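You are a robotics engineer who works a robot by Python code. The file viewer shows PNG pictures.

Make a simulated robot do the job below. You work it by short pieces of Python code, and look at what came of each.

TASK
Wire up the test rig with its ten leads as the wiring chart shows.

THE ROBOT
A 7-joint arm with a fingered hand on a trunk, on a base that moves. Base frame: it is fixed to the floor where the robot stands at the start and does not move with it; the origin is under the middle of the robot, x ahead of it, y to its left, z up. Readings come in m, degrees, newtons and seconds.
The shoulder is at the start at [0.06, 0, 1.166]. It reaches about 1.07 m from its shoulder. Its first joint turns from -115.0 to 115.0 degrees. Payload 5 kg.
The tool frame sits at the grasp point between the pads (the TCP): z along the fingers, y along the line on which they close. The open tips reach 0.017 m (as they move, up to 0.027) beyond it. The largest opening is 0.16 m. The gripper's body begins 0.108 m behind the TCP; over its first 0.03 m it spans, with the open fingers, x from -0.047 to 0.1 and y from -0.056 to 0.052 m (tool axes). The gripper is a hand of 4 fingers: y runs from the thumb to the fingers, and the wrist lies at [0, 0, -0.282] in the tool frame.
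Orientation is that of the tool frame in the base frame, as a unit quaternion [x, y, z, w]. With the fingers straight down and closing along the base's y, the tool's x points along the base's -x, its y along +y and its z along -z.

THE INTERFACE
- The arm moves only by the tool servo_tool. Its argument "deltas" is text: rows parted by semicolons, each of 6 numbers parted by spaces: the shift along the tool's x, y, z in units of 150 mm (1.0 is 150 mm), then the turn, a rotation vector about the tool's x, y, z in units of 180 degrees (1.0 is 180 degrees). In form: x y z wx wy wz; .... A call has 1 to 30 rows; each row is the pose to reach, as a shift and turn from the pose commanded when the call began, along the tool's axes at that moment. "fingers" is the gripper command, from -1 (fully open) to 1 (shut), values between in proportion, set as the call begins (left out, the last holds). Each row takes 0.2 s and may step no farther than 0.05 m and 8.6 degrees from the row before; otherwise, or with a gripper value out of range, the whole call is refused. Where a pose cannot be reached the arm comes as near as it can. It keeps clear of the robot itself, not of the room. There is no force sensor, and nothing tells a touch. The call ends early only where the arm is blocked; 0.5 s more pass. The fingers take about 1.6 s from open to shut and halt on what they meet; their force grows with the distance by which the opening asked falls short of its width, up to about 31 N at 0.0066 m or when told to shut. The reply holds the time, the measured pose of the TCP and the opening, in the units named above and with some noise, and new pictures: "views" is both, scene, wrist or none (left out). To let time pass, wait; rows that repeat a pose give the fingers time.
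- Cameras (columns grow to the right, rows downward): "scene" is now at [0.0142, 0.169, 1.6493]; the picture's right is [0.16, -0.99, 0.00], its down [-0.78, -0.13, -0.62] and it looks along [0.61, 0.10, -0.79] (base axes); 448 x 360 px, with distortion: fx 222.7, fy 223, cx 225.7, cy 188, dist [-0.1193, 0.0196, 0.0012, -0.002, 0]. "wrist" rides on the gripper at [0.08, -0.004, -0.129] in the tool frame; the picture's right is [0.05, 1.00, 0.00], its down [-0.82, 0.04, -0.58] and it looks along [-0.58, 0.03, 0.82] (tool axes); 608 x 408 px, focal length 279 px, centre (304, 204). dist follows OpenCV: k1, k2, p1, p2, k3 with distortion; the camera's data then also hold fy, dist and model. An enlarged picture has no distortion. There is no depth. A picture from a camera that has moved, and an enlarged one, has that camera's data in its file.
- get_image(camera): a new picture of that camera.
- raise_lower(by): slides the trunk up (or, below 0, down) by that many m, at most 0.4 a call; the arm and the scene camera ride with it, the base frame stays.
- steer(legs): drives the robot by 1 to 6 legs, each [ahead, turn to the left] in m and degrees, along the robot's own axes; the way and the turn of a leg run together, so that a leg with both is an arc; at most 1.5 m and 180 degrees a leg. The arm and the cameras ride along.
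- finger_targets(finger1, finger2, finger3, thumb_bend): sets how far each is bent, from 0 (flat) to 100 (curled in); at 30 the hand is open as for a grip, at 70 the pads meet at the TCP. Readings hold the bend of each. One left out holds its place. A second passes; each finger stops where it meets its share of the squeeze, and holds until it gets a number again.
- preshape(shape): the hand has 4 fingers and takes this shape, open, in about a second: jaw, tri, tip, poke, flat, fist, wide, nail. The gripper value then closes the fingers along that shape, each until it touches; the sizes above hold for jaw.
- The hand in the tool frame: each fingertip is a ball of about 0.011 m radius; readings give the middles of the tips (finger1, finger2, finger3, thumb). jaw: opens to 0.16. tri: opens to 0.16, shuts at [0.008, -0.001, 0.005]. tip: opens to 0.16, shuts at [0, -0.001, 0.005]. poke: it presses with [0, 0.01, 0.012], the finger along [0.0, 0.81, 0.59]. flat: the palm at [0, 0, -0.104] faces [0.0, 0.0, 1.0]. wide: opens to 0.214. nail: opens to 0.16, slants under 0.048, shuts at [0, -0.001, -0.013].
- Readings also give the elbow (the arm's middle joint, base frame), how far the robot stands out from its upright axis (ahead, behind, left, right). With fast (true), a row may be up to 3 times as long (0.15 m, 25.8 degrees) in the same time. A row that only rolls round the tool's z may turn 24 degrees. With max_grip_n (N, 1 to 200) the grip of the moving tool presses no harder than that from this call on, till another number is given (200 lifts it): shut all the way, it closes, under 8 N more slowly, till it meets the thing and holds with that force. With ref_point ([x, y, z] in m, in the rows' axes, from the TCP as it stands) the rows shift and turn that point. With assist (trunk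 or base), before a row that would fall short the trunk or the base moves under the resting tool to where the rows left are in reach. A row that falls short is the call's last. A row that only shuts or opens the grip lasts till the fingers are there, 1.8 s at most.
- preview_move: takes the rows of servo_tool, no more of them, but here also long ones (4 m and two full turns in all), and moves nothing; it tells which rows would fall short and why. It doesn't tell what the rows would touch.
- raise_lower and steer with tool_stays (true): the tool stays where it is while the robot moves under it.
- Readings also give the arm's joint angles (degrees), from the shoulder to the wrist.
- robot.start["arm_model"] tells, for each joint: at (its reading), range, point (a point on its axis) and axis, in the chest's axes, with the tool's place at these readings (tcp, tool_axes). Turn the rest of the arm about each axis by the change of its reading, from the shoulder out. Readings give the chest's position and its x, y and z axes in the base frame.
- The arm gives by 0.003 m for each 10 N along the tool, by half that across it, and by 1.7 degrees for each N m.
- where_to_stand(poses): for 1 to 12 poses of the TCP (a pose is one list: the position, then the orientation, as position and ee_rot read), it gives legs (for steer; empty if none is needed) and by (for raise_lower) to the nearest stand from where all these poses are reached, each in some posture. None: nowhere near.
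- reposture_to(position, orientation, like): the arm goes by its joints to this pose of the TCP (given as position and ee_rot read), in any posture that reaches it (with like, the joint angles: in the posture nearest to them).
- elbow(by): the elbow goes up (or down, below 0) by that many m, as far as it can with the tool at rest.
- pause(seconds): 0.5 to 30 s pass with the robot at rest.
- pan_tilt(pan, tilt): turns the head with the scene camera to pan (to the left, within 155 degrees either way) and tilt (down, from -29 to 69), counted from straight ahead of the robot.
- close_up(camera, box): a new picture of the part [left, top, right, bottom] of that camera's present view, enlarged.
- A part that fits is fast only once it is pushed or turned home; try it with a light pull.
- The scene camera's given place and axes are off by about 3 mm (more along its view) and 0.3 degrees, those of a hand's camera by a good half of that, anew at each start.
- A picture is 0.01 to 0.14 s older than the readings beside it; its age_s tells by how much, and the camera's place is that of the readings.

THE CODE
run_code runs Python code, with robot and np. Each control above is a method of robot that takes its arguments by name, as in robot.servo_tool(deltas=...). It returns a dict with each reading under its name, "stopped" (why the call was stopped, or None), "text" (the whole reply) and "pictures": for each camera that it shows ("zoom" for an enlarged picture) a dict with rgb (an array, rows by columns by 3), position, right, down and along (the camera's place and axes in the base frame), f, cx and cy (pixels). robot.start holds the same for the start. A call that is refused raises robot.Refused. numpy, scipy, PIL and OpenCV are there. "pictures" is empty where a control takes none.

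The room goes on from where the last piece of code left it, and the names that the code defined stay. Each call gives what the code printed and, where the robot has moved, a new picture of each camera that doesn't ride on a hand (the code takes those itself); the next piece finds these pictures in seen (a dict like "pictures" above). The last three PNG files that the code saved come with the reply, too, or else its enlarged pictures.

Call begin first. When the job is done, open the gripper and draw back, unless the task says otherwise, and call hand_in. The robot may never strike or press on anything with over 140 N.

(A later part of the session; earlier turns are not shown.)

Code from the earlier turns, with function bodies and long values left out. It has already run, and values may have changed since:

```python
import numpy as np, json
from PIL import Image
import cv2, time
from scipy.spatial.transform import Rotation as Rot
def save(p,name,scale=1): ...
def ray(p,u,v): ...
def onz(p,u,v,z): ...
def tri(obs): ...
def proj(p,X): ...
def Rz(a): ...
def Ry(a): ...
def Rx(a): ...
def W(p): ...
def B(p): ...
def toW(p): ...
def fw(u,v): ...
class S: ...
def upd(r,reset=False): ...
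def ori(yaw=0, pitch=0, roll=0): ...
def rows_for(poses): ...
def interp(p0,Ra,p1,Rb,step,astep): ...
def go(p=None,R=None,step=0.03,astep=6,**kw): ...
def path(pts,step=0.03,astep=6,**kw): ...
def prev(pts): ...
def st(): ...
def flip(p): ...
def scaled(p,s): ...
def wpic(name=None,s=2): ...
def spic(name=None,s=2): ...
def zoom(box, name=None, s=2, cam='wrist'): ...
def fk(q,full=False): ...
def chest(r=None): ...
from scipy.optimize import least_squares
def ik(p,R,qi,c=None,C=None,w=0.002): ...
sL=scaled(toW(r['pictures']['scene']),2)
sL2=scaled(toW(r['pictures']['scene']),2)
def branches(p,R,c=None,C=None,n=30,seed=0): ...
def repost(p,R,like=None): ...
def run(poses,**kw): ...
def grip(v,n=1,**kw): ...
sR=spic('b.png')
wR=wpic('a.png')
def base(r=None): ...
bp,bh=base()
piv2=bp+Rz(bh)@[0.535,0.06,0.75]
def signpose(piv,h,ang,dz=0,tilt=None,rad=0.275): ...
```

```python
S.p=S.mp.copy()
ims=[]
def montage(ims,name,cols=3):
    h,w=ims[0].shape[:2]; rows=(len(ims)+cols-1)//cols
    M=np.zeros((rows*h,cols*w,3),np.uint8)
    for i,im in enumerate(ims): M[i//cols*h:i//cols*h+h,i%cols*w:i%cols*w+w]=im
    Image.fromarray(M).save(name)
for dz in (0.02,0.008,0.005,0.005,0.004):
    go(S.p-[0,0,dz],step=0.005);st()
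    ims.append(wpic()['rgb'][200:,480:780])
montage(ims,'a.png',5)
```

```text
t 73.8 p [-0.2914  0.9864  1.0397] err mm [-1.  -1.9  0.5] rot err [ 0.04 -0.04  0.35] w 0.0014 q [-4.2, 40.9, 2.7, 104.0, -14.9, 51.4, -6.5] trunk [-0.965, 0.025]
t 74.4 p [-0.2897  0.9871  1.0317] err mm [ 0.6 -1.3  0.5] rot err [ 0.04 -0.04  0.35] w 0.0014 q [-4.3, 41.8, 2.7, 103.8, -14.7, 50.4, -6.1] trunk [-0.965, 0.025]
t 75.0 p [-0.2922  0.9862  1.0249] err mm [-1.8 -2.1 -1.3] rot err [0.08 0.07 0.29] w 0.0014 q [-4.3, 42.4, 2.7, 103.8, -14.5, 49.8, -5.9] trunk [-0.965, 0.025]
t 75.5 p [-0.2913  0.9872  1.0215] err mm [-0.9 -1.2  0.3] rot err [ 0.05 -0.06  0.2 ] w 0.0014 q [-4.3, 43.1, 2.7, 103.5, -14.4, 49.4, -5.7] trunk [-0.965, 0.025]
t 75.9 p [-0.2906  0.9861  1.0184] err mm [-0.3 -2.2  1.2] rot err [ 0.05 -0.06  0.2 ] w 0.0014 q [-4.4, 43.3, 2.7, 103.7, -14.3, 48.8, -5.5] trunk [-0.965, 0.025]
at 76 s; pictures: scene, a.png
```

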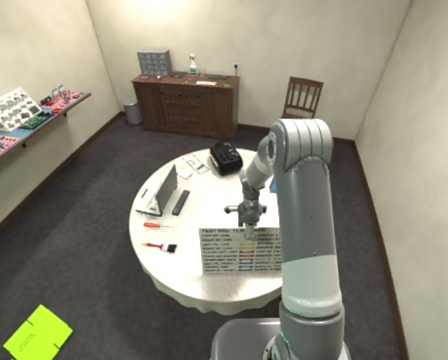

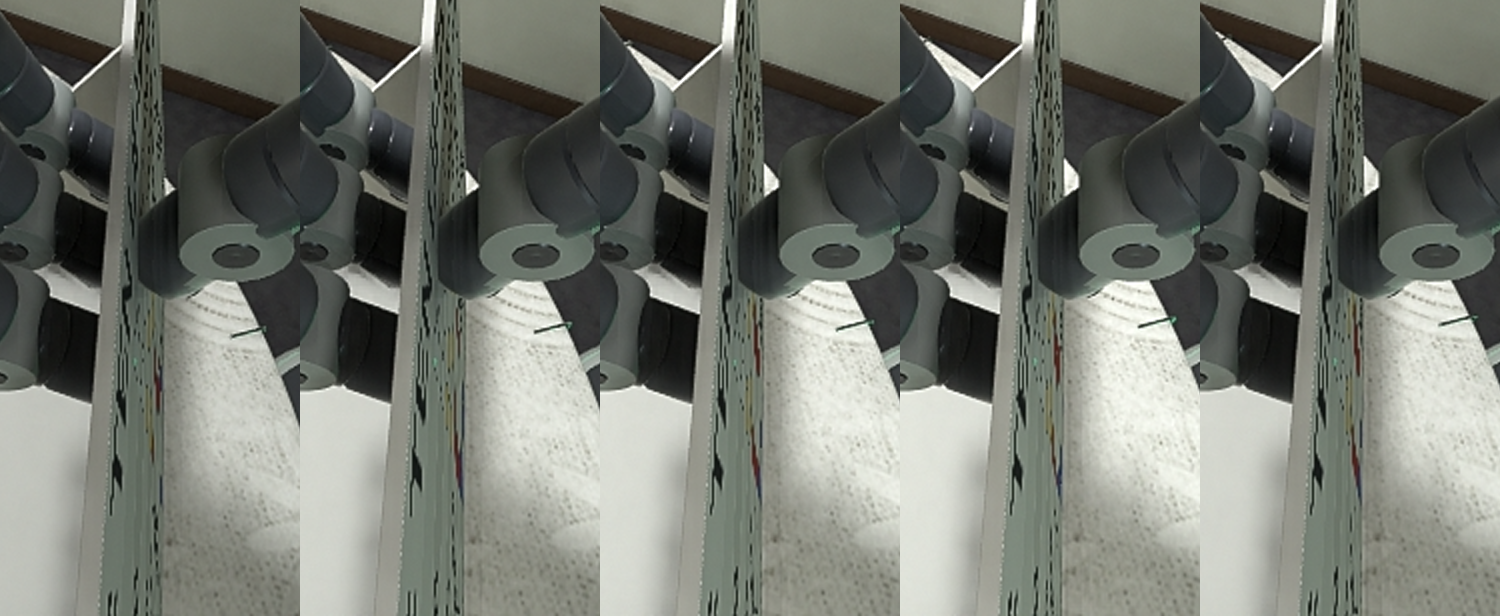

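```python
S.p=S.mp.copy()
piv2=S.mp-Rz(bh)@Ry(14)@[0,0,0.275]; piv2[2]-=0.002; print(piv2)
ims=[]
for a1,a2 in ((14,20),(20,26),(26,30)):
    run([signpose(piv2,bh,a,0,min(a,28)) for a in np.linspace(a1,a2,5)[1:]]);st()
    ims.append(wpic()['rgb'][200:,250:780])
montage(ims,'a.png',3);spic('b.png')
```

```text
[-0.274654    0.9215544   0.74956868]
t 77.2 p [-0.2981  1.0128  1.0072] err mm [-0.9 -0.  -0.8] rot err [ 0.41 -0.16 -0.14] w 0.0014 q [-4.0, 53.0, 2.4, 87.2, -19.0, 68.5, -12.8] trunk [-0.965, 0.025]
t 78.4 p [-0.3048  1.0391  0.9969] err mm [-1.2  0.6  0.2] rot err [ 0.16 -0.09  0.26] w 0.0014 q [-4.2, 62.1, 1.8, 71.7, -23.9, 84.3, -19.5] trunk [-0.965, 0.025]
t 79.5 p [-0.3103  1.0544  0.9874] err mm [-2.6 -0.7 -0.3] rot err [-0.21 -0.12  0.16] w 0.0014 q [-4.4, 67.2, 1.4, 63.1, -26.3, 91.7, -22.8] trunk [-0.965, 0.025]
at 79 s; pictures: scene, a.png, b.png
```

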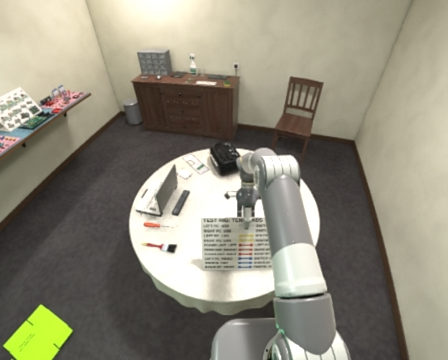

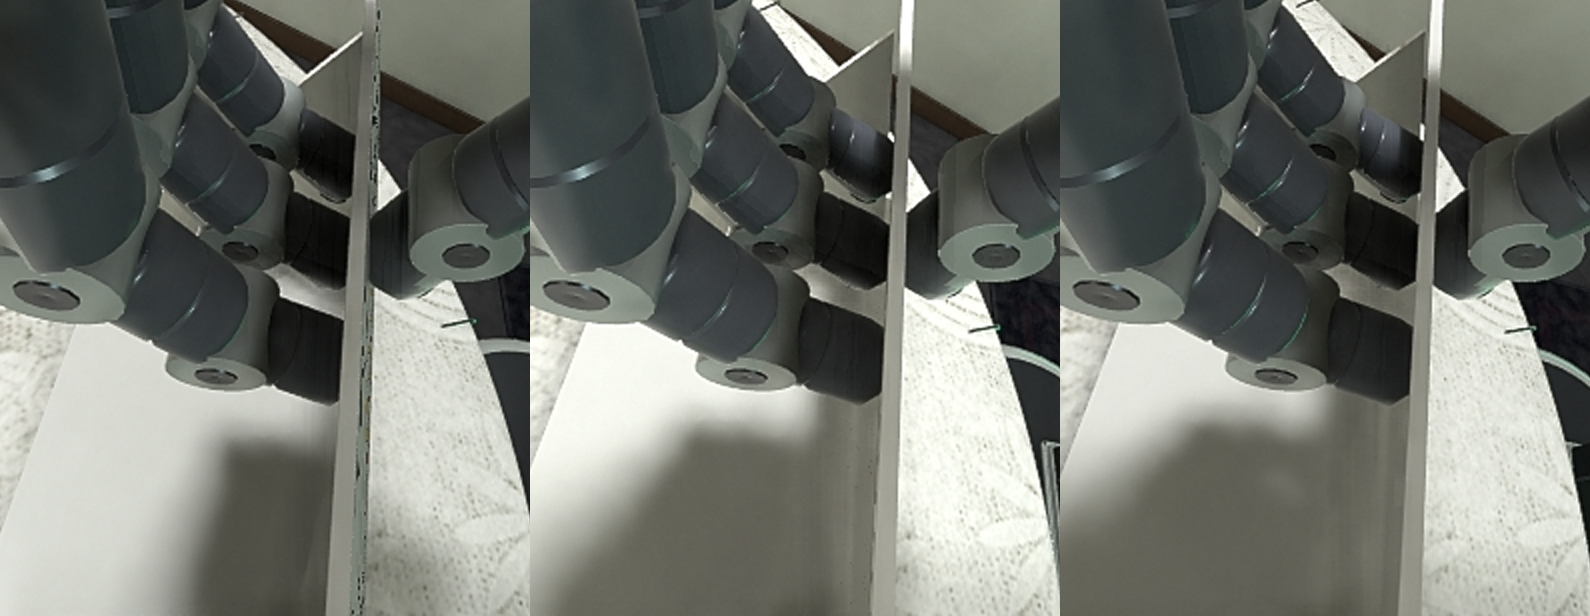

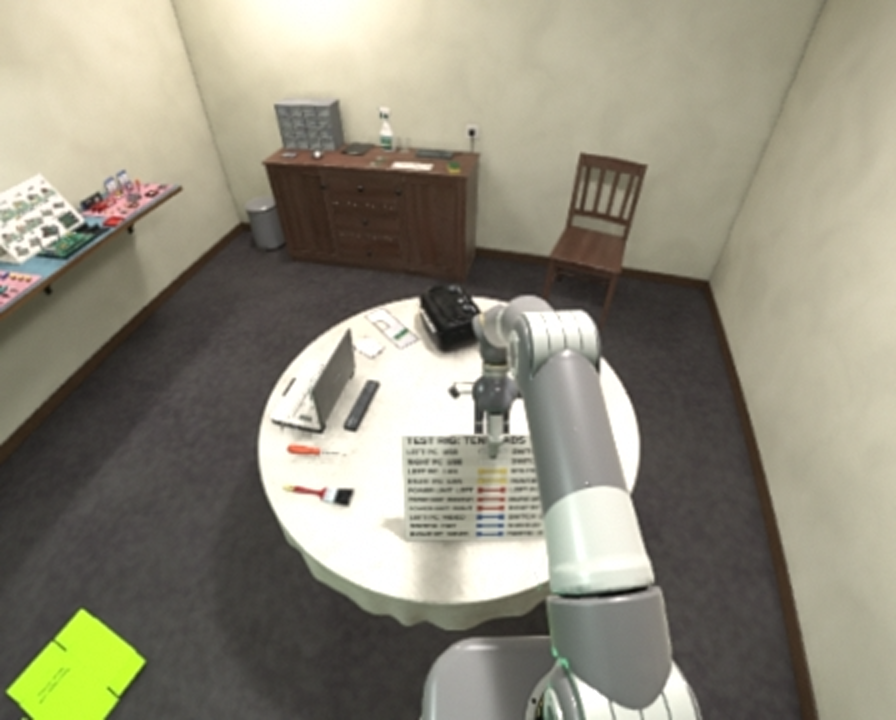

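```python
run([signpose(piv2,bh,a,-0.001*i,28) for i,a in enumerate((31,32,32.5))]);st()
i1=wpic()['rgb'][200:,250:780]
grip(0.9,2);grip(0.6);grip(0.0);st()
i2=wpic()['rgb'][200:,250:780]
signB=S.mp.copy();signR=S.R.copy()
go(S.p-0.09*S.R[:,2],step=0.015)
i3=wpic()['rgb'][200:,250:780]
montage([i1,i2,i3],'a.png');spic('b.png')
```

```text
t 80.3 p [-0.3108  1.0654  0.9803] err mm [-0.7  0.4  0.8] rot err [-0.35 -0.2   0.17] w 0.0012 q [-4.4, 69.8, 1.1, 58.8, -27.2, 94.1, -23.9] trunk [-0.965, 0.025]
t 83.3 p [-0.3111  1.0647  0.9795] err mm [-1.  -0.3 -0. ] rot err [-0.35 -0.2   0.17] w 0.0792 q [-4.4, 69.9, 1.2, 58.8, -27.1, 93.9, -23.9] trunk [-0.965, 0.025]
at 85 s; pictures: scene, a.png, b.png
```

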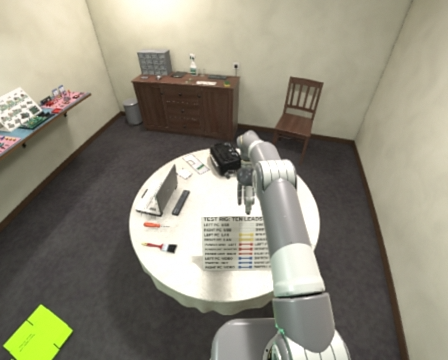

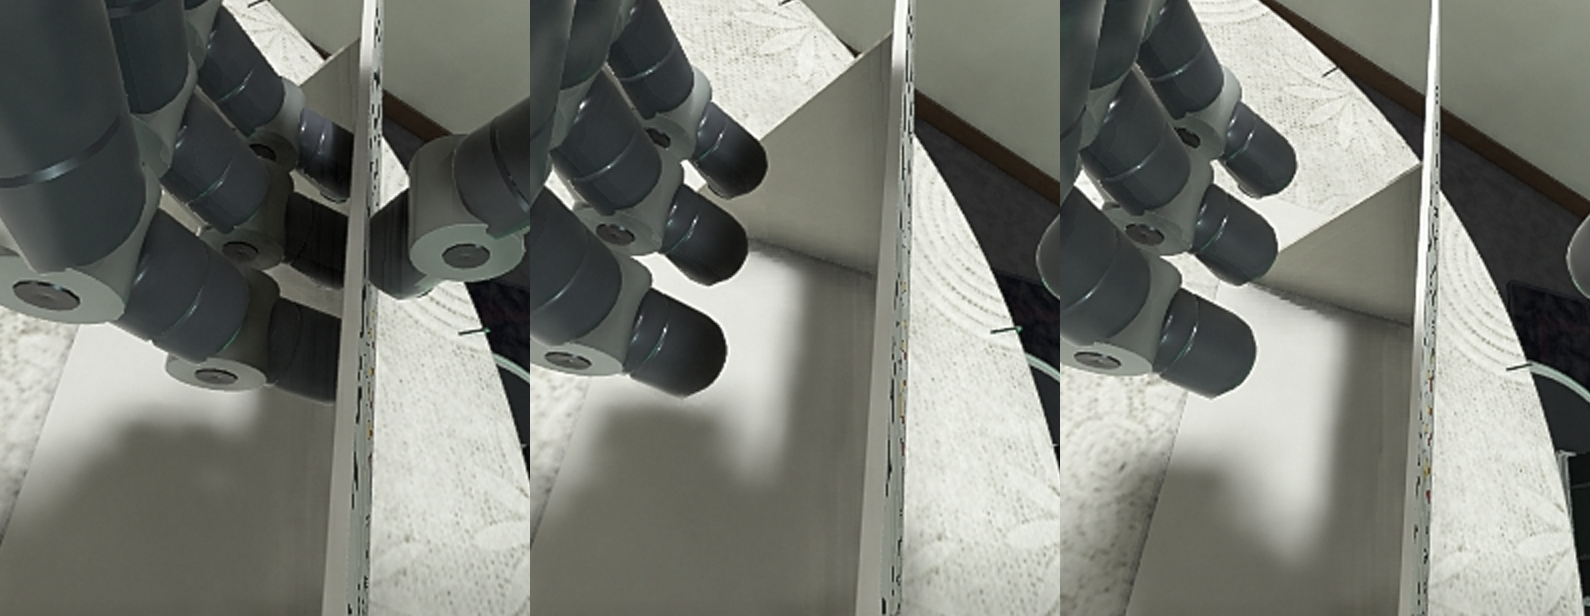

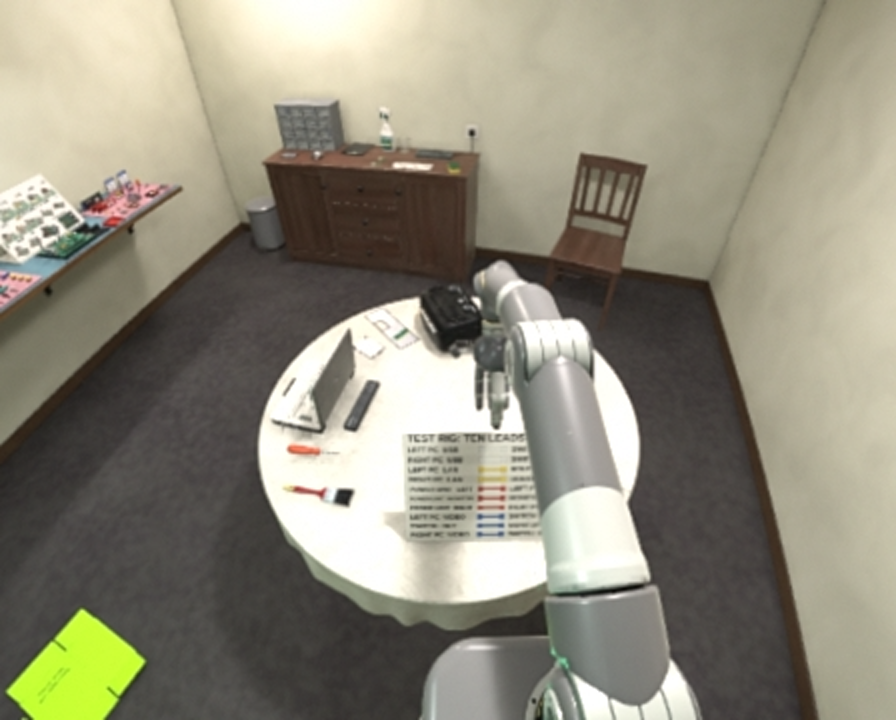

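```python
signBase=(bp.copy(),bh)
path([(S.p+Rz(bh)@[-0.05,0,0.10],Rz(bh)@Ry(12)@ori(-90)),(bp+Rz(bh)@[0.5,0,1.25],Rz(bh)@ori(-30))],fingers=-1.0);st()
upd(robot.steer(legs=[[-0.46,0]]),True)
upd(robot.steer(legs=[[0,-base()[1]]]),True);print(base())
upd(robot.steer(legs=[[0.05,0]]),True);print(base())
robot.pan_tilt(pan=-12,tilt=52)
go([0.58,-0.03,1.08],ori(0,25));st()
S.p=S.mp.copy()
wE=wpic('a.png')
```

```text
t 88.9 p [-0.2152  0.9317  1.2484] err mm [ 0.5  0.2 -1.6] rot err [0.08 0.14 0.17] w 0.1596 q [10.8, 5.5, 11.3, 121.2, -17.9, 61.1, -75.4] trunk [-0.965, 0.025]
(array([ 0.01247698, -0.00069635,  0.        ]), 0.10000000000000142)
(array([ 0.06089259, -0.00126977,  0.        ]), 0.5)
t 102.4 p [ 0.5832 -0.0289  1.0776] err mm [ 3.2  1.1 -2.4] rot err [ 0.09 -0.09 -0.2 ] w 0.1596 q [0.9, 24.5, -4.2, 139.4, -18.1, -11.1, -69.6] trunk [-0.965, 0.025]
at 102 s; pictures: scene, a.png
```

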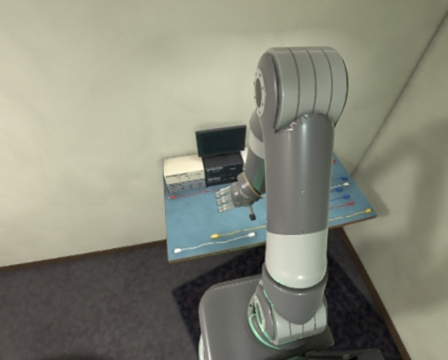

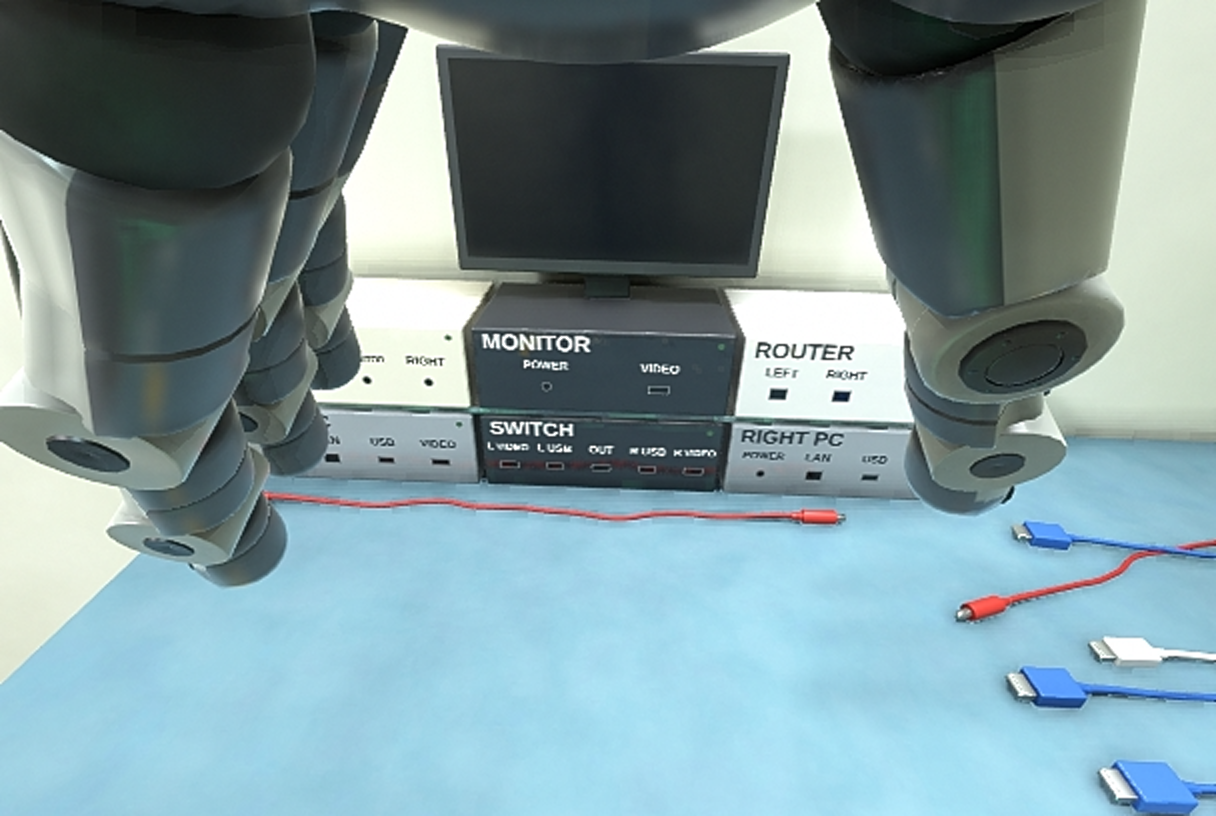

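```python
c,C=chest()
for dz in (-0.4,-0.5,-0.6):
  for p,R in [([0.83,-0.03,0.87],ori(0,35)),([0.83,0.22,0.95],ori(0,35)),([0.83,-0.3,0.87],ori(0,35)),([0.52,0.26,0.85],ori(90,35)),([0.52,-0.05,0.85],ori(-90,35)),([0.65,-0.3,0.85],ori(90,35)),([0.6,-0.7,0.85],ori(-90,35))]:
    q,e=ik(p,R,[0,30,0,100,-25,60,-100+(-0 if R[1,0]<0.1 else 60)],c+[0,0,dz],C,w=0.01)
    print(dz,p,q.round(0),round(e,2))
```

```text
-0.4 [0.83, -0.03, 0.87] [ 10.  26.   8.  99. -10.  24. -96.] 0.0
-0.4 [0.83, 0.22, 0.95] [-22.  27.  -1.  84. -31.  44. -68.] 0.0
-0.4 [0.83, -0.3, 0.87] [  43.   37.   21.   82.   -3.   37. -133.] 0.01
-0.4 [0.52, 0.26, 0.85] [  55.   44.   87.  125.  -32.   42. -151.] 0.0
-0.4 [0.52, -0.05, 0.85] [-15.  10.  -0. 124. -59.  73.  19.] 0.0
-0.4 [0.65, -0.3, 0.85] [  90.   81.  100.   97.  -90.   90. -170.] 104.87
-0.4 [0.6, -0.7, 0.85] [ 42.  54. -15.  53. -30.  56. -55.] 0.01
-0.5 [0.83, -0.03, 0.87] [   8.   20.    5.   91.  -10.   39. -103.] 0.0
-0.5 [0.83, 0.22, 0.95] [-20.  24.   2.  73. -33.  60. -77.] 0.0
-0.5 [0.83, -0.3, 0.87] [  37.   32.   13.   74.   -1.   52. -138.] 0.0
-0.5 [0.52, 0.26, 0.85] [-110.  -16.  -82.  119.   -3.   55. -170.] 24.42
-0.5 [0.52, -0.05, 0.85] [ -9.   2.   6. 117. -61.  89.   4.] 0.0
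-0.5 [0.65, -0.3, 0.85] [  89.   80.  111.   92.  -90.   99. -170.] 110.82
-0.5 [0.6, -0.7, 0.85] [ 43.  52. -14.  42. -32.  70. -65.] 0.01
-0.6 [0.83, -0.03, 0.87] [   6.   18.    3.   80.  -14.   56. -108.] 0.0
-0.6 [0.83, 0.22, 0.95] [-21.  26.   1.  55. -36.  78. -88.] 0.0
-0.6 [0.83, -0.3, 0.87] [  34.   31.    8.   60.   -6.   68. -140.] 0.0
-0.6 [0.52, 0.26, 0.85] [ -98.  -16.  -69.  108.   -8.   71. -170.] 22.25
-0.6 [0.52, -0.05, 0.85] [ -6.  -2.   9. 107. -66. 104. -12.] 0.0
-0.6 [0.65, -0.3, 0.85] [  87.   79.  120.   85.  -90.  107. -170.] 118.17
-0.6 [0.6, -0.7, 0.85] [ 47.  60. -14.  12. -38.  96. -81.] 3.81
at 102 s; pictures: none, as the robot has not moved
```

```python
q,e=ik([0.60,-0.03,1.25],ori(0,10),[0,20,0,110,-20,50,-100]);print(q.round(0))
repost([0.60,-0.03,1.25],ori(0,10),q);st()
upd(robot.raise_lower(by=-0.25,tool_stays=True),True);st()
go([0.62,-0.03,1.03],ori(0,25));
upd(robot.raise_lower(by=-0.20,tool_stays=True),True);st()
def goc(p=None,R=None,tol=0.0008,n=2,**kw):
    # move in free air, then take out the remaining error
    p=S.p.copy() if p is None else np.array(p,float); R=S.R if R is None else R
    r=go(p,R,**kw)
    for k in range(n):
        if not S.ok: return r
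        ea=np.degrees(Rot.from_matrix(S.mR@R.T).magnitude())
        if np.linalg.norm(S.mp-p)<tol and ea<0.5: break
        S.p=S.mp.copy(); S.R=S.mR.copy() if ea>0.5 else S.R
        r=go(p,R)
    return r
goc([0.76,-0.03,0.95],ori(0,35));st()
robot.pan_tilt(pan=-12,tilt=35)
wM=wpic('a.png');spic('b.png')
```

```text
[   4.    8.   -0.  119.  -12.   50. -108.]
t 104.9 p [ 0.6005 -0.0299  1.2498] err mm [ 0.5  0.1 -0.2] rot err [0. 0. 0.] w 0.1596 q [4.3, 8.9, 0.1, 119.3, -11.8, 48.6, -107.2] trunk [-0.965, 0.025]
t 109.3 p [ 0.6008 -0.0299  1.25  ] err mm [0. 0. 0.] rot err [0. 0. 0.] w 0.1596 q [-0.6, -0.2, -4.8, 92.3, -27.2, 93.2, -121.8] trunk [-0.715, 0.275]
t 114.8 p [ 0.6215 -0.03    1.0304] err mm [0. 0. 0.] rot err [0. 0. 0.] w 0.1596 q [4.5, -7.4, -0.3, 105.4, -16.0, 67.1, -113.8] trunk [-0.515, 0.475]
t 118.1 p [ 0.7601 -0.0293  0.9502] err mm [0.1 0.7 0.2] rot err [ 0.08 -0.19 -0.13] w 0.1596 q [3.9, 9.0, 0.0, 102.7, -6.1, 38.7, -105.9] trunk [-0.515, 0.475]
at 119 s; pictures: scene, a.png, b.png
```

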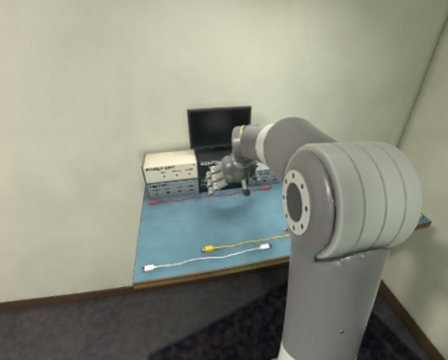

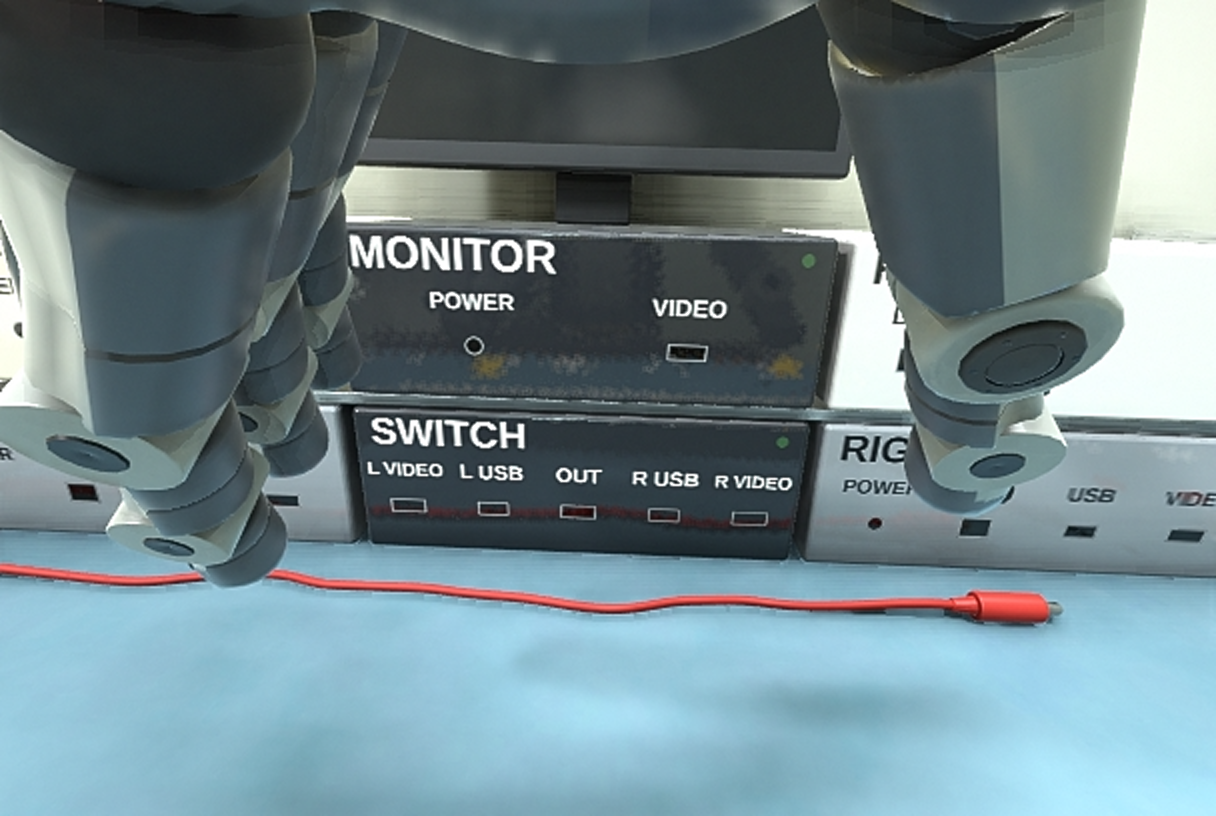

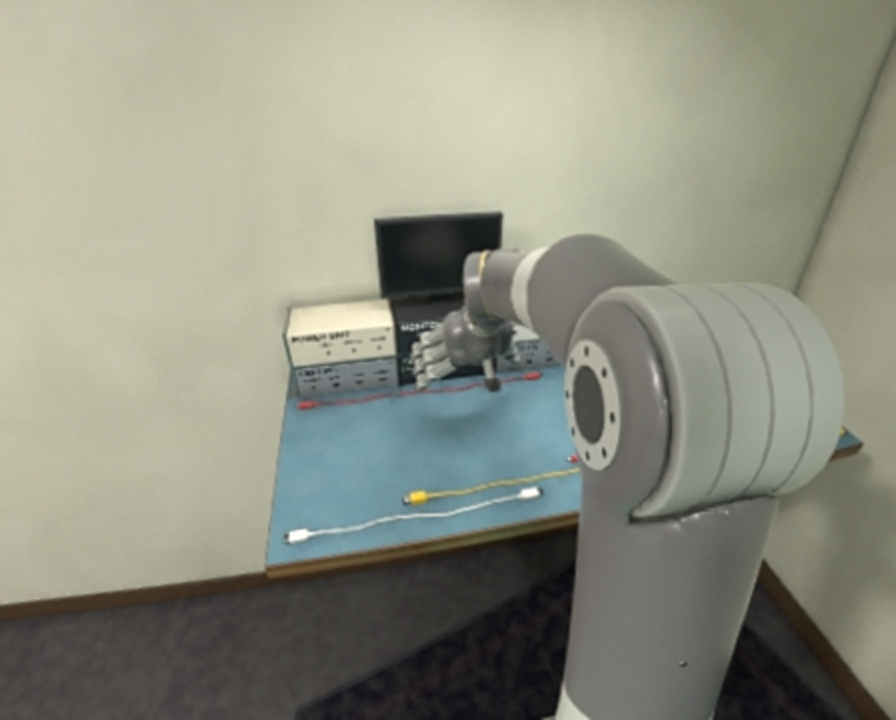

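```python
def zoomv(box,name=None,s=2):
    q=zoom(box,name,s); return q
def hand():
    r=robot.get_image(camera='wrist'); return r
CAL=[]
poses=[([0.77,0.17,0.94],ori(0,35)),([0.70,0.10,0.97],ori(15,35,10)),([0.77,0.07,0.93],ori(0,35)),([0.78,-0.03,0.92],ori(0,35)),([0.74,-0.03,1.02],ori(0,10,-15)),([0.77,-0.13,0.93],ori(0,35)),([0.70,-0.16,0.96],ori(-20,35,-10)),([0.77,-0.23,0.94],ori(0,35)),([0.74,-0.10,0.97],ori(20,35,15)),([0.74,0.04,0.97],ori(-20,35,-15))]
for p,R in poses:
    go(p,R); upd(robot.pause(seconds=0.5)); 
    if not S.ok: st(); break
    S.p=S.mp.copy()
    CAL.append(dict(w=wpic(),z=zoom([330,200,906,586]),p=S.mp.copy(),R=S.mR.copy()))
st()
montage([cv2.resize(c['z']['rgb'],(456,306),interpolation=cv2.INTER_AREA) for c in CAL],'a.png',3)
save(CAL[0]['z'],'b.png');save(CAL[3]['z'],'c.png')
print({k:v for k,v in CAL[0]['z'].items() if k!='rgb'})
```

```text
t 139.4 p [0.7399 0.0384 0.9705] err mm [0. 0. 0.] rot err [ 0.07 -0.21 -0.29] w 0.1596 q [-10.5, 13.1, 7.5, 95.7, -59.2, 66.3, -55.8] trunk [-0.515, 0.475]
{'position': array([0.63056902, 0.16784349, 1.0007    ]), 'right': array([ 0.04018689, -0.99884282,  0.0274    ]), 'down': array([-0.33675558, -0.03942449, -0.9408    ]), 'along': array([ 0.94073386,  0.02860592, -0.3379    ]), 'f': 1178.4, 'cx': 585.3, 'cy': 438.1, 'age_s': 0.111}
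at 139 s; pictures: scene, a.png, b.png, c.png
```

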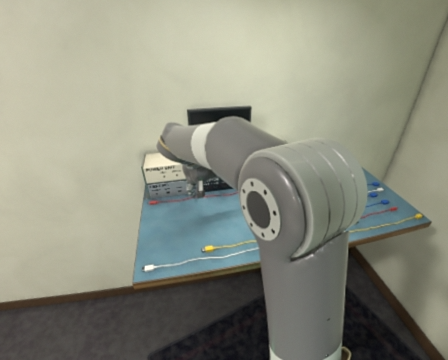

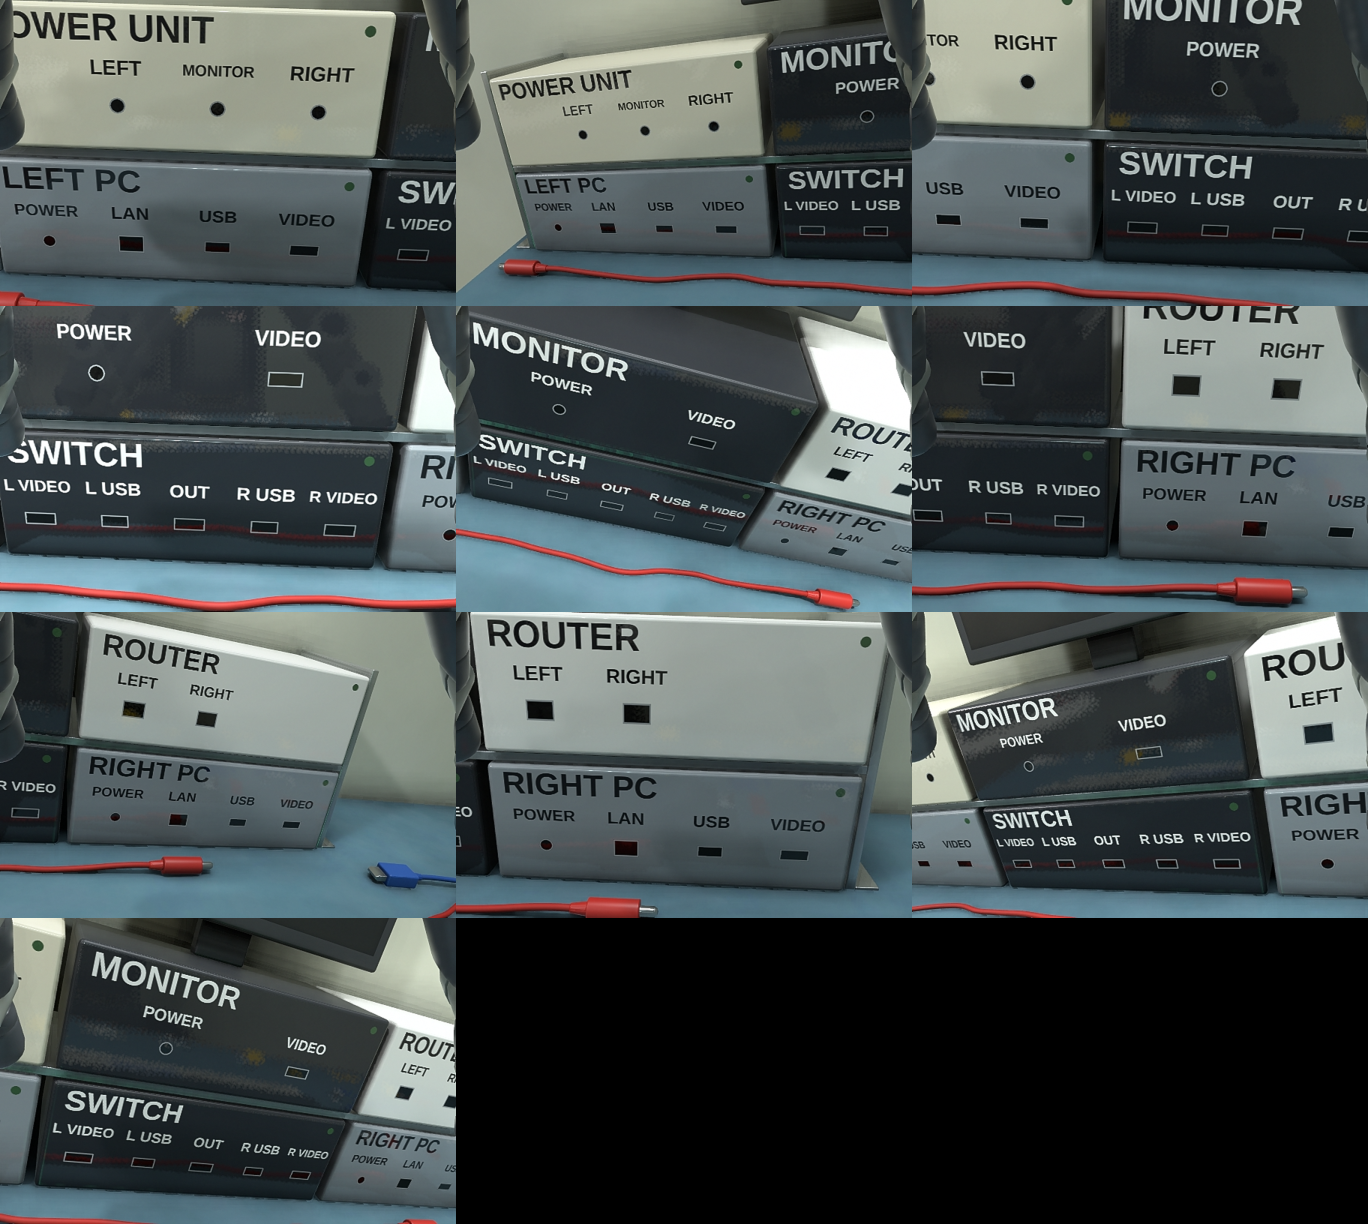

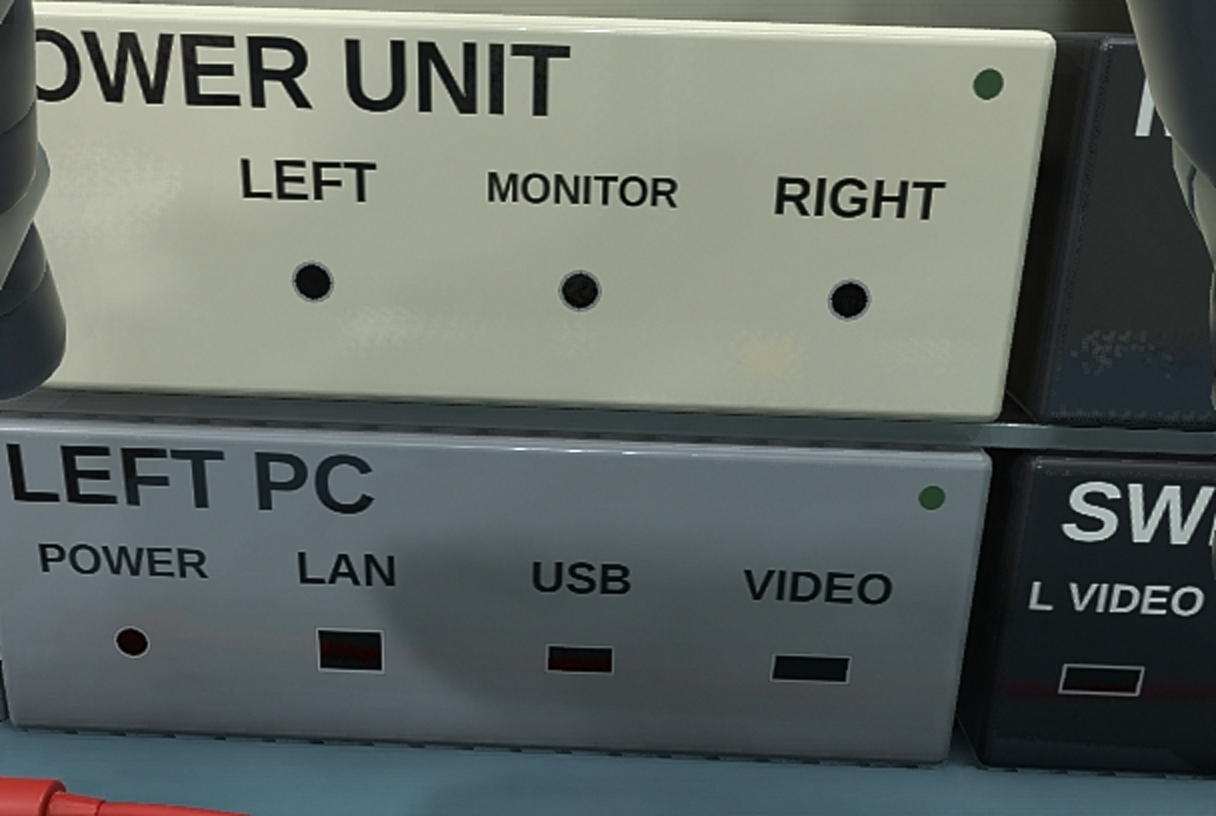

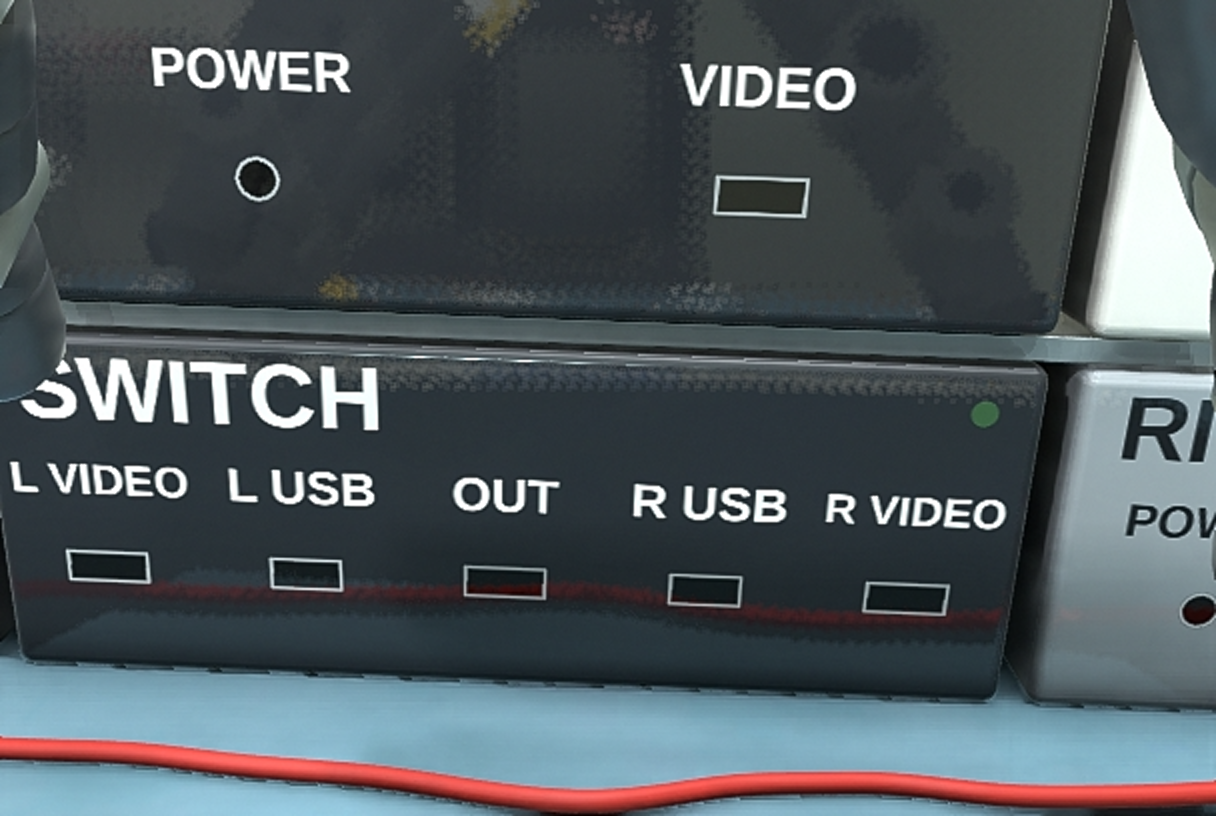

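```python
k=1216/456
pick={0:dict(PU_L=(117,105),PU_M=(217,109),PU_R=(318,112),LP_P=(49,241),LP_L=(131,244),LP_U=(217,247),LP_V=(304,251),SW_LV=(413,255)),
1:dict(PU_L=(582,134),PU_M=(645,130),PU_R=(713,126),LP_P=(558,227),LP_L=(608,228),LP_U=(664,229),LP_V=(726,229),SW_LV=(812,230),SW_LU=(875,231),M_P=(866,116)),
2:dict(PU_R=(1027,82),LP_U=(948,219),LP_V=(1034,223),SW_LV=(1142,228),SW_LU=(1215,230),SW_O=(1288,233),M_P=(1219,88)),
3:dict(M_P=(96,373),M_V=(285,380),SW_LV=(40,518),SW_LU=(115,521),SW_O=(189,524),SW_RU=(264,527),SW_RV=(339,530)),
4:dict(M_P=(559,409),M_V=(702,443),SW_LV=(500,483),SW_LU=(557,495),SW_O=(611,506),SW_RU=(664,516),SW_RV=(714,526),R_L=(839,474),RP_P=(785,540),RP_L=(838,551),RP_U=(890,562)),
5:dict(M_V=(997,379),SW_RU=(998,518),SW_RV=(1069,521),R_L=(1186,385),R_R=(1286,389),RP_P=(1172,525),RP_L=(1254,528),RP_U=(1341,532)),
6:dict(SW_RV=(26,813),R_L=(133,710),R_R=(206,719),RP_P=(115,817),RP_L=(178,820),RP_U=(237,822),RP_V=(291,824)),
7:dict(R_L=(540,710),R_R=(636,713),RP_P=(546,845),RP_L=(626,848),RP_U=(710,851),RP_V=(794,855)),
8:dict(M_P=(1028,766),M_V=(1148,752),R_L=(1319,733),LP_V=(964,864),SW_LV=(1022,864),SW_LU=(1065,864),SW_O=(1113,864),SW_RU=(1167,864),SW_RV=(1227,864),RP_P=(1327,863)),
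9:dict(M_P=(166,1048),M_V=(296,1072),SW_LV=(78,1158),SW_LU=(143,1163),SW_O=(201,1167),SW_RU=(253,1171),SW_RV=(300,1175),RP_P=(361,1180),RP_L=(404,1183),R_L=(405,1092))}
OBS={}
for i,d in pick.items():
    for n,(u,v) in d.items():
        OBS.setdefault(n,[]).append([i,(u-i%3*456+.5)*k-.5,(v-i//3*306+.5)*k-.5])
SOCK={n:tri([(CAL[i]['z'],u,v) for i,u,v in o])[0] for n,o in OBS.items()}
def projn(p,X):
    d=np.asarray(X)-p['position']
    c=np.stack([d@p['right'],d@p['down'],d@p['along']],-1)
    return np.stack([p['cx']+p['f']*c[...,0]/c[...,2],p['cy']+p['f']*c[...,1]/c[...,2]],-1)
def rectify(p,c,ex,ey,w,h,res):
    xs=(np.arange(w)-(w-1)/2)*res; ys=(np.arange(h)-(h-1)/2)*res
    X=np.array(c)+xs[None,:,None]*np.array(ex)+ys[:,None,None]*np.array(ey)
    uv=projn(p,X).astype(np.float32)
    return cv2.remap(p['rgb'],uv[...,0],uv[...,1],cv2.INTER_CUBIC)
def symcentre(p,c,hw=0.010,hh=0.008):
    res=0.0001;c=np.array(c,float)
    for it in range(2):
        w,h=int(2*hw/res)|1,int(2*hh/res)|1;m=30
        im=rectify(p,c,[0,-1,0],[0,0,-1],w+2*m,h+2*m,res).astype(np.float32)[...,1]
        im=cv2.GaussianBlur(im,(0,0),1.5)-cv2.GaussianBlur(im,(0,0),7)
        t=im[m:-m,m:-m][::-1,::-1].copy()
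        cc=cv2.matchTemplate(im,t,cv2.TM_CCOEFF_NORMED)
        j,i=np.unravel_index(cc.argmax(),cc.shape)
        c=c+np.array([0,-(i-m)/2*res,-(j-m)/2*res])
    return c,cc.max()
for n,o in OBS.items():
    for ob in o:
        p=CAL[ob[0]]['z']; oo,d=ray(p,ob[1],ob[2]); c=oo+d*(SOCK[n][0]-oo[0])/d[0]
        c2,sc=symcentre(p,c); uv=projn(p,c2)
        if sc<0.6 or np.hypot(*(uv-ob[1:]))>5: print('weak',n,ob[0],sc,uv-ob[1:])
        else: ob[1:]=list(uv)
for n,o in OBS.items():
    x,e=tri([(CAL[i]['z'],u,v) for i,u,v in o]);SOCK[n]=x;print(n,x.round(4),e)
```

```text
PU_L [0.8496 0.2273 0.9516] [0.0001, 0.0001]
PU_M [0.8494 0.1764 0.9518] [0.0001, 0.0001]
PU_R [0.8477 0.126  0.9527] [0.0006, 0.0005, 0.0008]
LP_P [0.8493 0.2702 0.8722] [0.0003, 0.0003]
LP_L [0.8489 0.2231 0.8727] [0.0003, 0.0003]
LP_U [0.8468 0.1741 0.8748] [0.0008, 0.0008, 0.001]
LP_V [0.8484 0.1261 0.874 ] [0.0007, 0.0005, 0.0012, 0.0005]
SW_LV [0.8501 0.0663 0.874 ] [0.0015, 0.0007, 0.0005, 0.0011, 0.0021, 0.001, 0.0004]
SW_LU [0.8513 0.0263 0.8737] [0.0009, 0.0003, 0.0011, 0.0016, 0.0011, 0.0002]
M_P [0.8512 0.0312 0.9525] [0.0009, 0.0004, 0.0011, 0.0015, 0.0012, 0.0002]
SW_O [ 0.852  -0.0139  0.8736] [0.0004, 0.0008, 0.0014, 0.0011, 0.0004]
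M_V [ 0.8524 -0.0591  0.9523] [0.0004, 0.0015, 0.0008, 0.0011, 0.0007]
SW_RU [ 0.8524 -0.0541  0.8733] [0.0004, 0.0017, 0.0008, 0.001, 0.0006]
SW_RV [ 0.8522 -0.0938  0.8735] [0.0003, 0.0021, 0.0003, 0.0029, 0.001, 0.0008]
R_L [ 0.8529 -0.1541  0.9524] [0.0017, 0.0005, 0.0025, 0.0015, 0.0015, 0.0009]
RP_P [ 0.8526 -0.152   0.8739] [0.0019, 0.0007, 0.0027, 0.0016, 0.0014, 0.0008]
RP_L [ 0.853  -0.198   0.8742] [0.0018, 0.001, 0.0025, 0.0013, 0.001]
RP_U [ 0.8547 -0.2466  0.8737] [0.0015, 0.0012, 0.0024, 0.0012]
R_R [ 0.8542 -0.2039  0.9522] [0.0013, 0.0018, 0.0014]
RP_V [ 0.8602 -0.2963  0.8706] [0.0013, 0.0013]
at 139 s; pictures: none, as the robot has not moved
```

```python
names=list(OBS)
def corr(p,dt,dr,df=0):
    q=dict(p);M=np.stack([p['right'],p['down'],p['along']],1)
    q['position']=p['position']+M@dt
    M2=M@Rot.from_rotvec(dr).as_matrix()
    q['right'],q['down'],q['along']=M2.T; q['f']=p['f']*(1+df)
    return q
def bundle(sv=(0.0003,0.001),sf=0.01):
    nV=len(CAL)
    def f(x):
        dt,dr,df=x[:3],x[3:6],x[6];V=x[7:7+6*nV].reshape(nV,6);P=x[7+6*nV:].reshape(-1,3)
        cams=[corr(corr(c['z'],dt,dr,df),V[i,:3],V[i,3:]) for i,c in enumerate(CAL)]
        r=[]
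        for n,X in zip(names,P):
            for i,u,v in OBS[n]: r+=list((projn(cams[i],X)-[u,v])/0.5)
        r+=list(dt/0.002)+list(dr/0.004)+[df/sf]+list((V[:,:3]/sv[0]).ravel())+list((V[:,3:]/sv[1]).ravel())
        return np.array(r)
    x0=np.r_[np.zeros(7+6*nV),np.array([SOCK[n] for n in names]).ravel()]
    s=least_squares(f,x0,x_scale=1e-3)
    x=s.x;no=sum(len(o) for o in OBS.values())*2
    print('cost',s.cost,'rms px',0.5*np.sqrt(np.mean(s.fun[:no]**2)),'dt mm',(x[:3]*1e3).round(2),'dr deg',np.degrees(x[3:6]).round(3),'df',x[6])
    V=x[7:7+6*nV].reshape(nV,6);print(np.c_[V[:,:3]*1e3,np.degrees(V[:,3:])].round(2))
    return x,dict(zip(names,x[7+6*nV:].reshape(-1,3)))
xb,SK=bundle()
for n in names: print(n,SK[n].round(4))
for c in CAL:
    z=c['z'];M=np.stack([z['right'],z['down'],z['along']],1)
    print((c['R'].T@(z['position']-c['p'])).round(4),Rot.from_matrix(c['R'].T@M).as_rotvec(degrees=True).round(2))
```

```text
cost 44.92181369474797 rms px 0.13280256804049936 dt mm [-1.74  1.24  3.63] dr deg [ 0.155  0.073 -0.106] df -0.0019860022951407384
[[ 0.05 -0.39  0.29  0.07  0.   -0.01]
 [ 0.14  0.11 -0.13 -0.01  0.02  0.05]
 [ 0.26  0.36 -0.1  -0.06  0.04 -0.04]
 [ 0.3  -0.1   0.18  0.01  0.05  0.07]
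 [-0.61  0.49 -0.37 -0.09 -0.1  -0.04]
 [-0.22 -0.32  0.23  0.05 -0.03  0.08]
 [ 0.56 -0.55  0.43  0.11  0.12  0.03]
 [-0.13  0.77 -0.2  -0.13 -0.03 -0.03]
 [ 0.01 -0.36  0.14  0.05  0.01 -0.06]
 [-0.42  0.02 -0.38 -0.   -0.07 -0.06]]
PU_L [0.8496 0.228  0.9509]
PU_M [0.8501 0.1779 0.951 ]
PU_R [0.8506 0.1277 0.9511]
LP_P [0.849  0.27   0.8727]
LP_L [0.8494 0.2238 0.8728]
LP_U [0.8499 0.1756 0.8729]
LP_V [0.8504 0.1276 0.8731]
SW_LV [0.8511 0.0675 0.8731]
SW_LU [0.8516 0.0275 0.8732]
M_P [0.8515 0.0326 0.9512]
SW_O [ 0.8521 -0.0124  0.8732]
M_V [ 0.8527 -0.0573  0.9512]
SW_RU [ 0.8526 -0.0525  0.8731]
SW_RV [ 0.8531 -0.0925  0.8731]
R_L [ 0.854  -0.1525  0.9511]
RP_P [ 0.8538 -0.1505  0.8731]
RP_L [ 0.8544 -0.1966  0.8732]
RP_U [ 0.8548 -0.2446  0.8733]
R_R [ 0.8543 -0.2024  0.9513]
RP_V [ 0.8548 -0.2923  0.8736]
[ 0.0809 -0.0027 -0.1306] [ 26.91 -28.41 -89.73]
[ 0.0817 -0.0031 -0.13  ] [ 27.11 -28.46 -89.83]
[ 0.0816 -0.0036 -0.1304] [ 27.13 -28.73 -89.6 ]
[ 0.0809 -0.0021 -0.1297] [ 27.12 -28.45 -89.74]
[ 0.0799 -0.0043 -0.1292] [ 27.2  -28.49 -89.62]
[ 0.0824 -0.0055 -0.1303] [ 26.99 -28.43 -89.85]
[ 0.0819 -0.0023 -0.131 ] [ 26.85 -28.46 -89.81]
[ 0.0805 -0.0034 -0.1291] [ 27.19 -28.38 -89.71]
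[ 0.0833 -0.0039 -0.129 ] [ 27.2  -28.7  -89.68]
[ 0.0809 -0.0039 -0.1293] [ 27.21 -28.48 -89.74]
at 139 s; pictures: none, as the robot has not moved
```

```python
go([0.70,0.0,0.96],ori(0,35))
for k in range(3):
    r=robot.get_image(camera='wrist');p=r['pictures']['wrist']
    print(r.get('position'),r.get('ee_rot'),p['position'],p['along'])
    r=robot.pause(seconds=0.5);print('  ',r['position'],r['ee_rot'])
for k in range(4):
    go(S.p+[0,0.0001*(-1)**k,0]);r=S.last;p=robot.get_image(camera='wrist')['pictures']['wrist']
    print(r['position'],r['ee_rot'],p['position'],p['along'],r['joint angles'])
r=robot.preshape(shape='nail');upd(r);print(r['text'])
ims=[]
for v in (0.3,0.55,0.75):
    grip(v,2);print(v,S.last['gripper_width'],S.last['bend'],S.last['fingertips'])
    ims.append(cv2.resize(wpic()['rgb'],(608,408)))
    ims.append(zoom([380,280,560,420],None,1,cam='scene')['rgb']); ims[-1]=cv2.resize(ims[-1],(608,408))
montage(ims,'a.png',2)
```

```text
None None [0.4113 0.3796 1.017 ] [ 0.6702  0.6628 -0.334 ]
   [0.5115, 0.4768, 0.9594] [-0.346, 0.888, 0.111, 0.282]
None None [0.4112 0.3796 1.0171] [ 0.6702  0.6626 -0.3343]
   [0.5115, 0.4768, 0.9594] [-0.346, 0.888, 0.111, 0.282]
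None None [0.4112 0.3797 1.0171] [ 0.6702  0.6625 -0.3344]
   [0.5115, 0.4768, 0.9594] [-0.346, 0.888, 0.111, 0.282]
[0.5115, 0.4768, 0.9594] [-0.346, 0.888, 0.111, 0.282] [0.4112 0.3796 1.0171] [ 0.6702  0.6625 -0.3345] [5.6, -0.3, 5.4, 112.3, -9.9, 37.9, -99.1]
[0.5111, 0.4772, 0.9582] [-0.347, 0.888, 0.111, 0.281] [0.4099 0.3801 1.0189] [ 0.671   0.6621 -0.3339] [5.6, -0.2, 5.4, 112.4, -9.8, 37.8, -99.2]
[0.511, 0.4773, 0.9583] [-0.347, 0.888, 0.111, 0.281] [0.4098 0.3802 1.019 ] [ 0.671   0.6621 -0.3339] [5.6, -0.2, 5.4, 112.4, -9.9, 37.8, -99.2]
[0.5129, 0.4787, 0.9583] [-0.347, 0.888, 0.111, 0.281] [0.4118 0.3796 1.0182] [ 0.6707  0.6621 -0.3344] [5.6, -0.1, 5.4, 112.2, -9.9, 37.8, -99.2]
clock: 145.3
position: [0.5124, 0.4784, 0.9585]
ee_rot: [-0.347, 0.888, 0.111, 0.281]
gripper_width: 0.1598
shape: nail
bend: [3.0, 30.0, 4.0, 27.0]
fingertips: [[0.0305, 0.1226, -0.0143], [-0.0007, 0.0896, 0.0066], [-0.0298, 0.1223, -0.0137], [-0.0006, -0.0924, 0.0042]]
joint angles: [5.6, -0.1, 5.4, 112.3, -9.8, 37.8, -99.2]
elbow: [0.1163, 0.1095, 1.2937]
trunk travel left (down, up): [-0.515, 0.475]
robot x, y, heading: [0.0454, 0.0405, 43.5]
stands out: [0.676, 0.302, 0.345, 0.345]
chest position: [0.0444, 0.041, 0.9146]
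chest axes: [[0.727, 0.6867, -0.0001], [-0.6867, 0.727, -0.0001], [0.0, 0.0001, 1.0]]
head pan, tilt: [-12.0, 35.0]
0.3 0.0554 [1.0, 59.0, 4.0, 43.0] [[0.0296, 0.1246, -0.0151], [-0.0005, 0.038, -0.0053], [-0.0298, 0.1223, -0.0137], [-0.0005, -0.0397, -0.0084]]
0.55 0.0373 [1.0, 66.0, 1.0, 50.0] [[0.0296, 0.1246, -0.0151], [0.0, 0.0295, -0.0114], [-0.0296, 0.1243, -0.0145], [0.0002, -0.0336, -0.0143]]
0.75 0.0202 [2.0, 71.0, 2.0, 55.0] [[0.0306, 0.1238, -0.0139], [0.0006, 0.0203, -0.0123], [-0.0298, 0.1238, -0.0155], [-0.0003, -0.0233, -0.0143]]
at 151 s; pictures: scene, a.png
```

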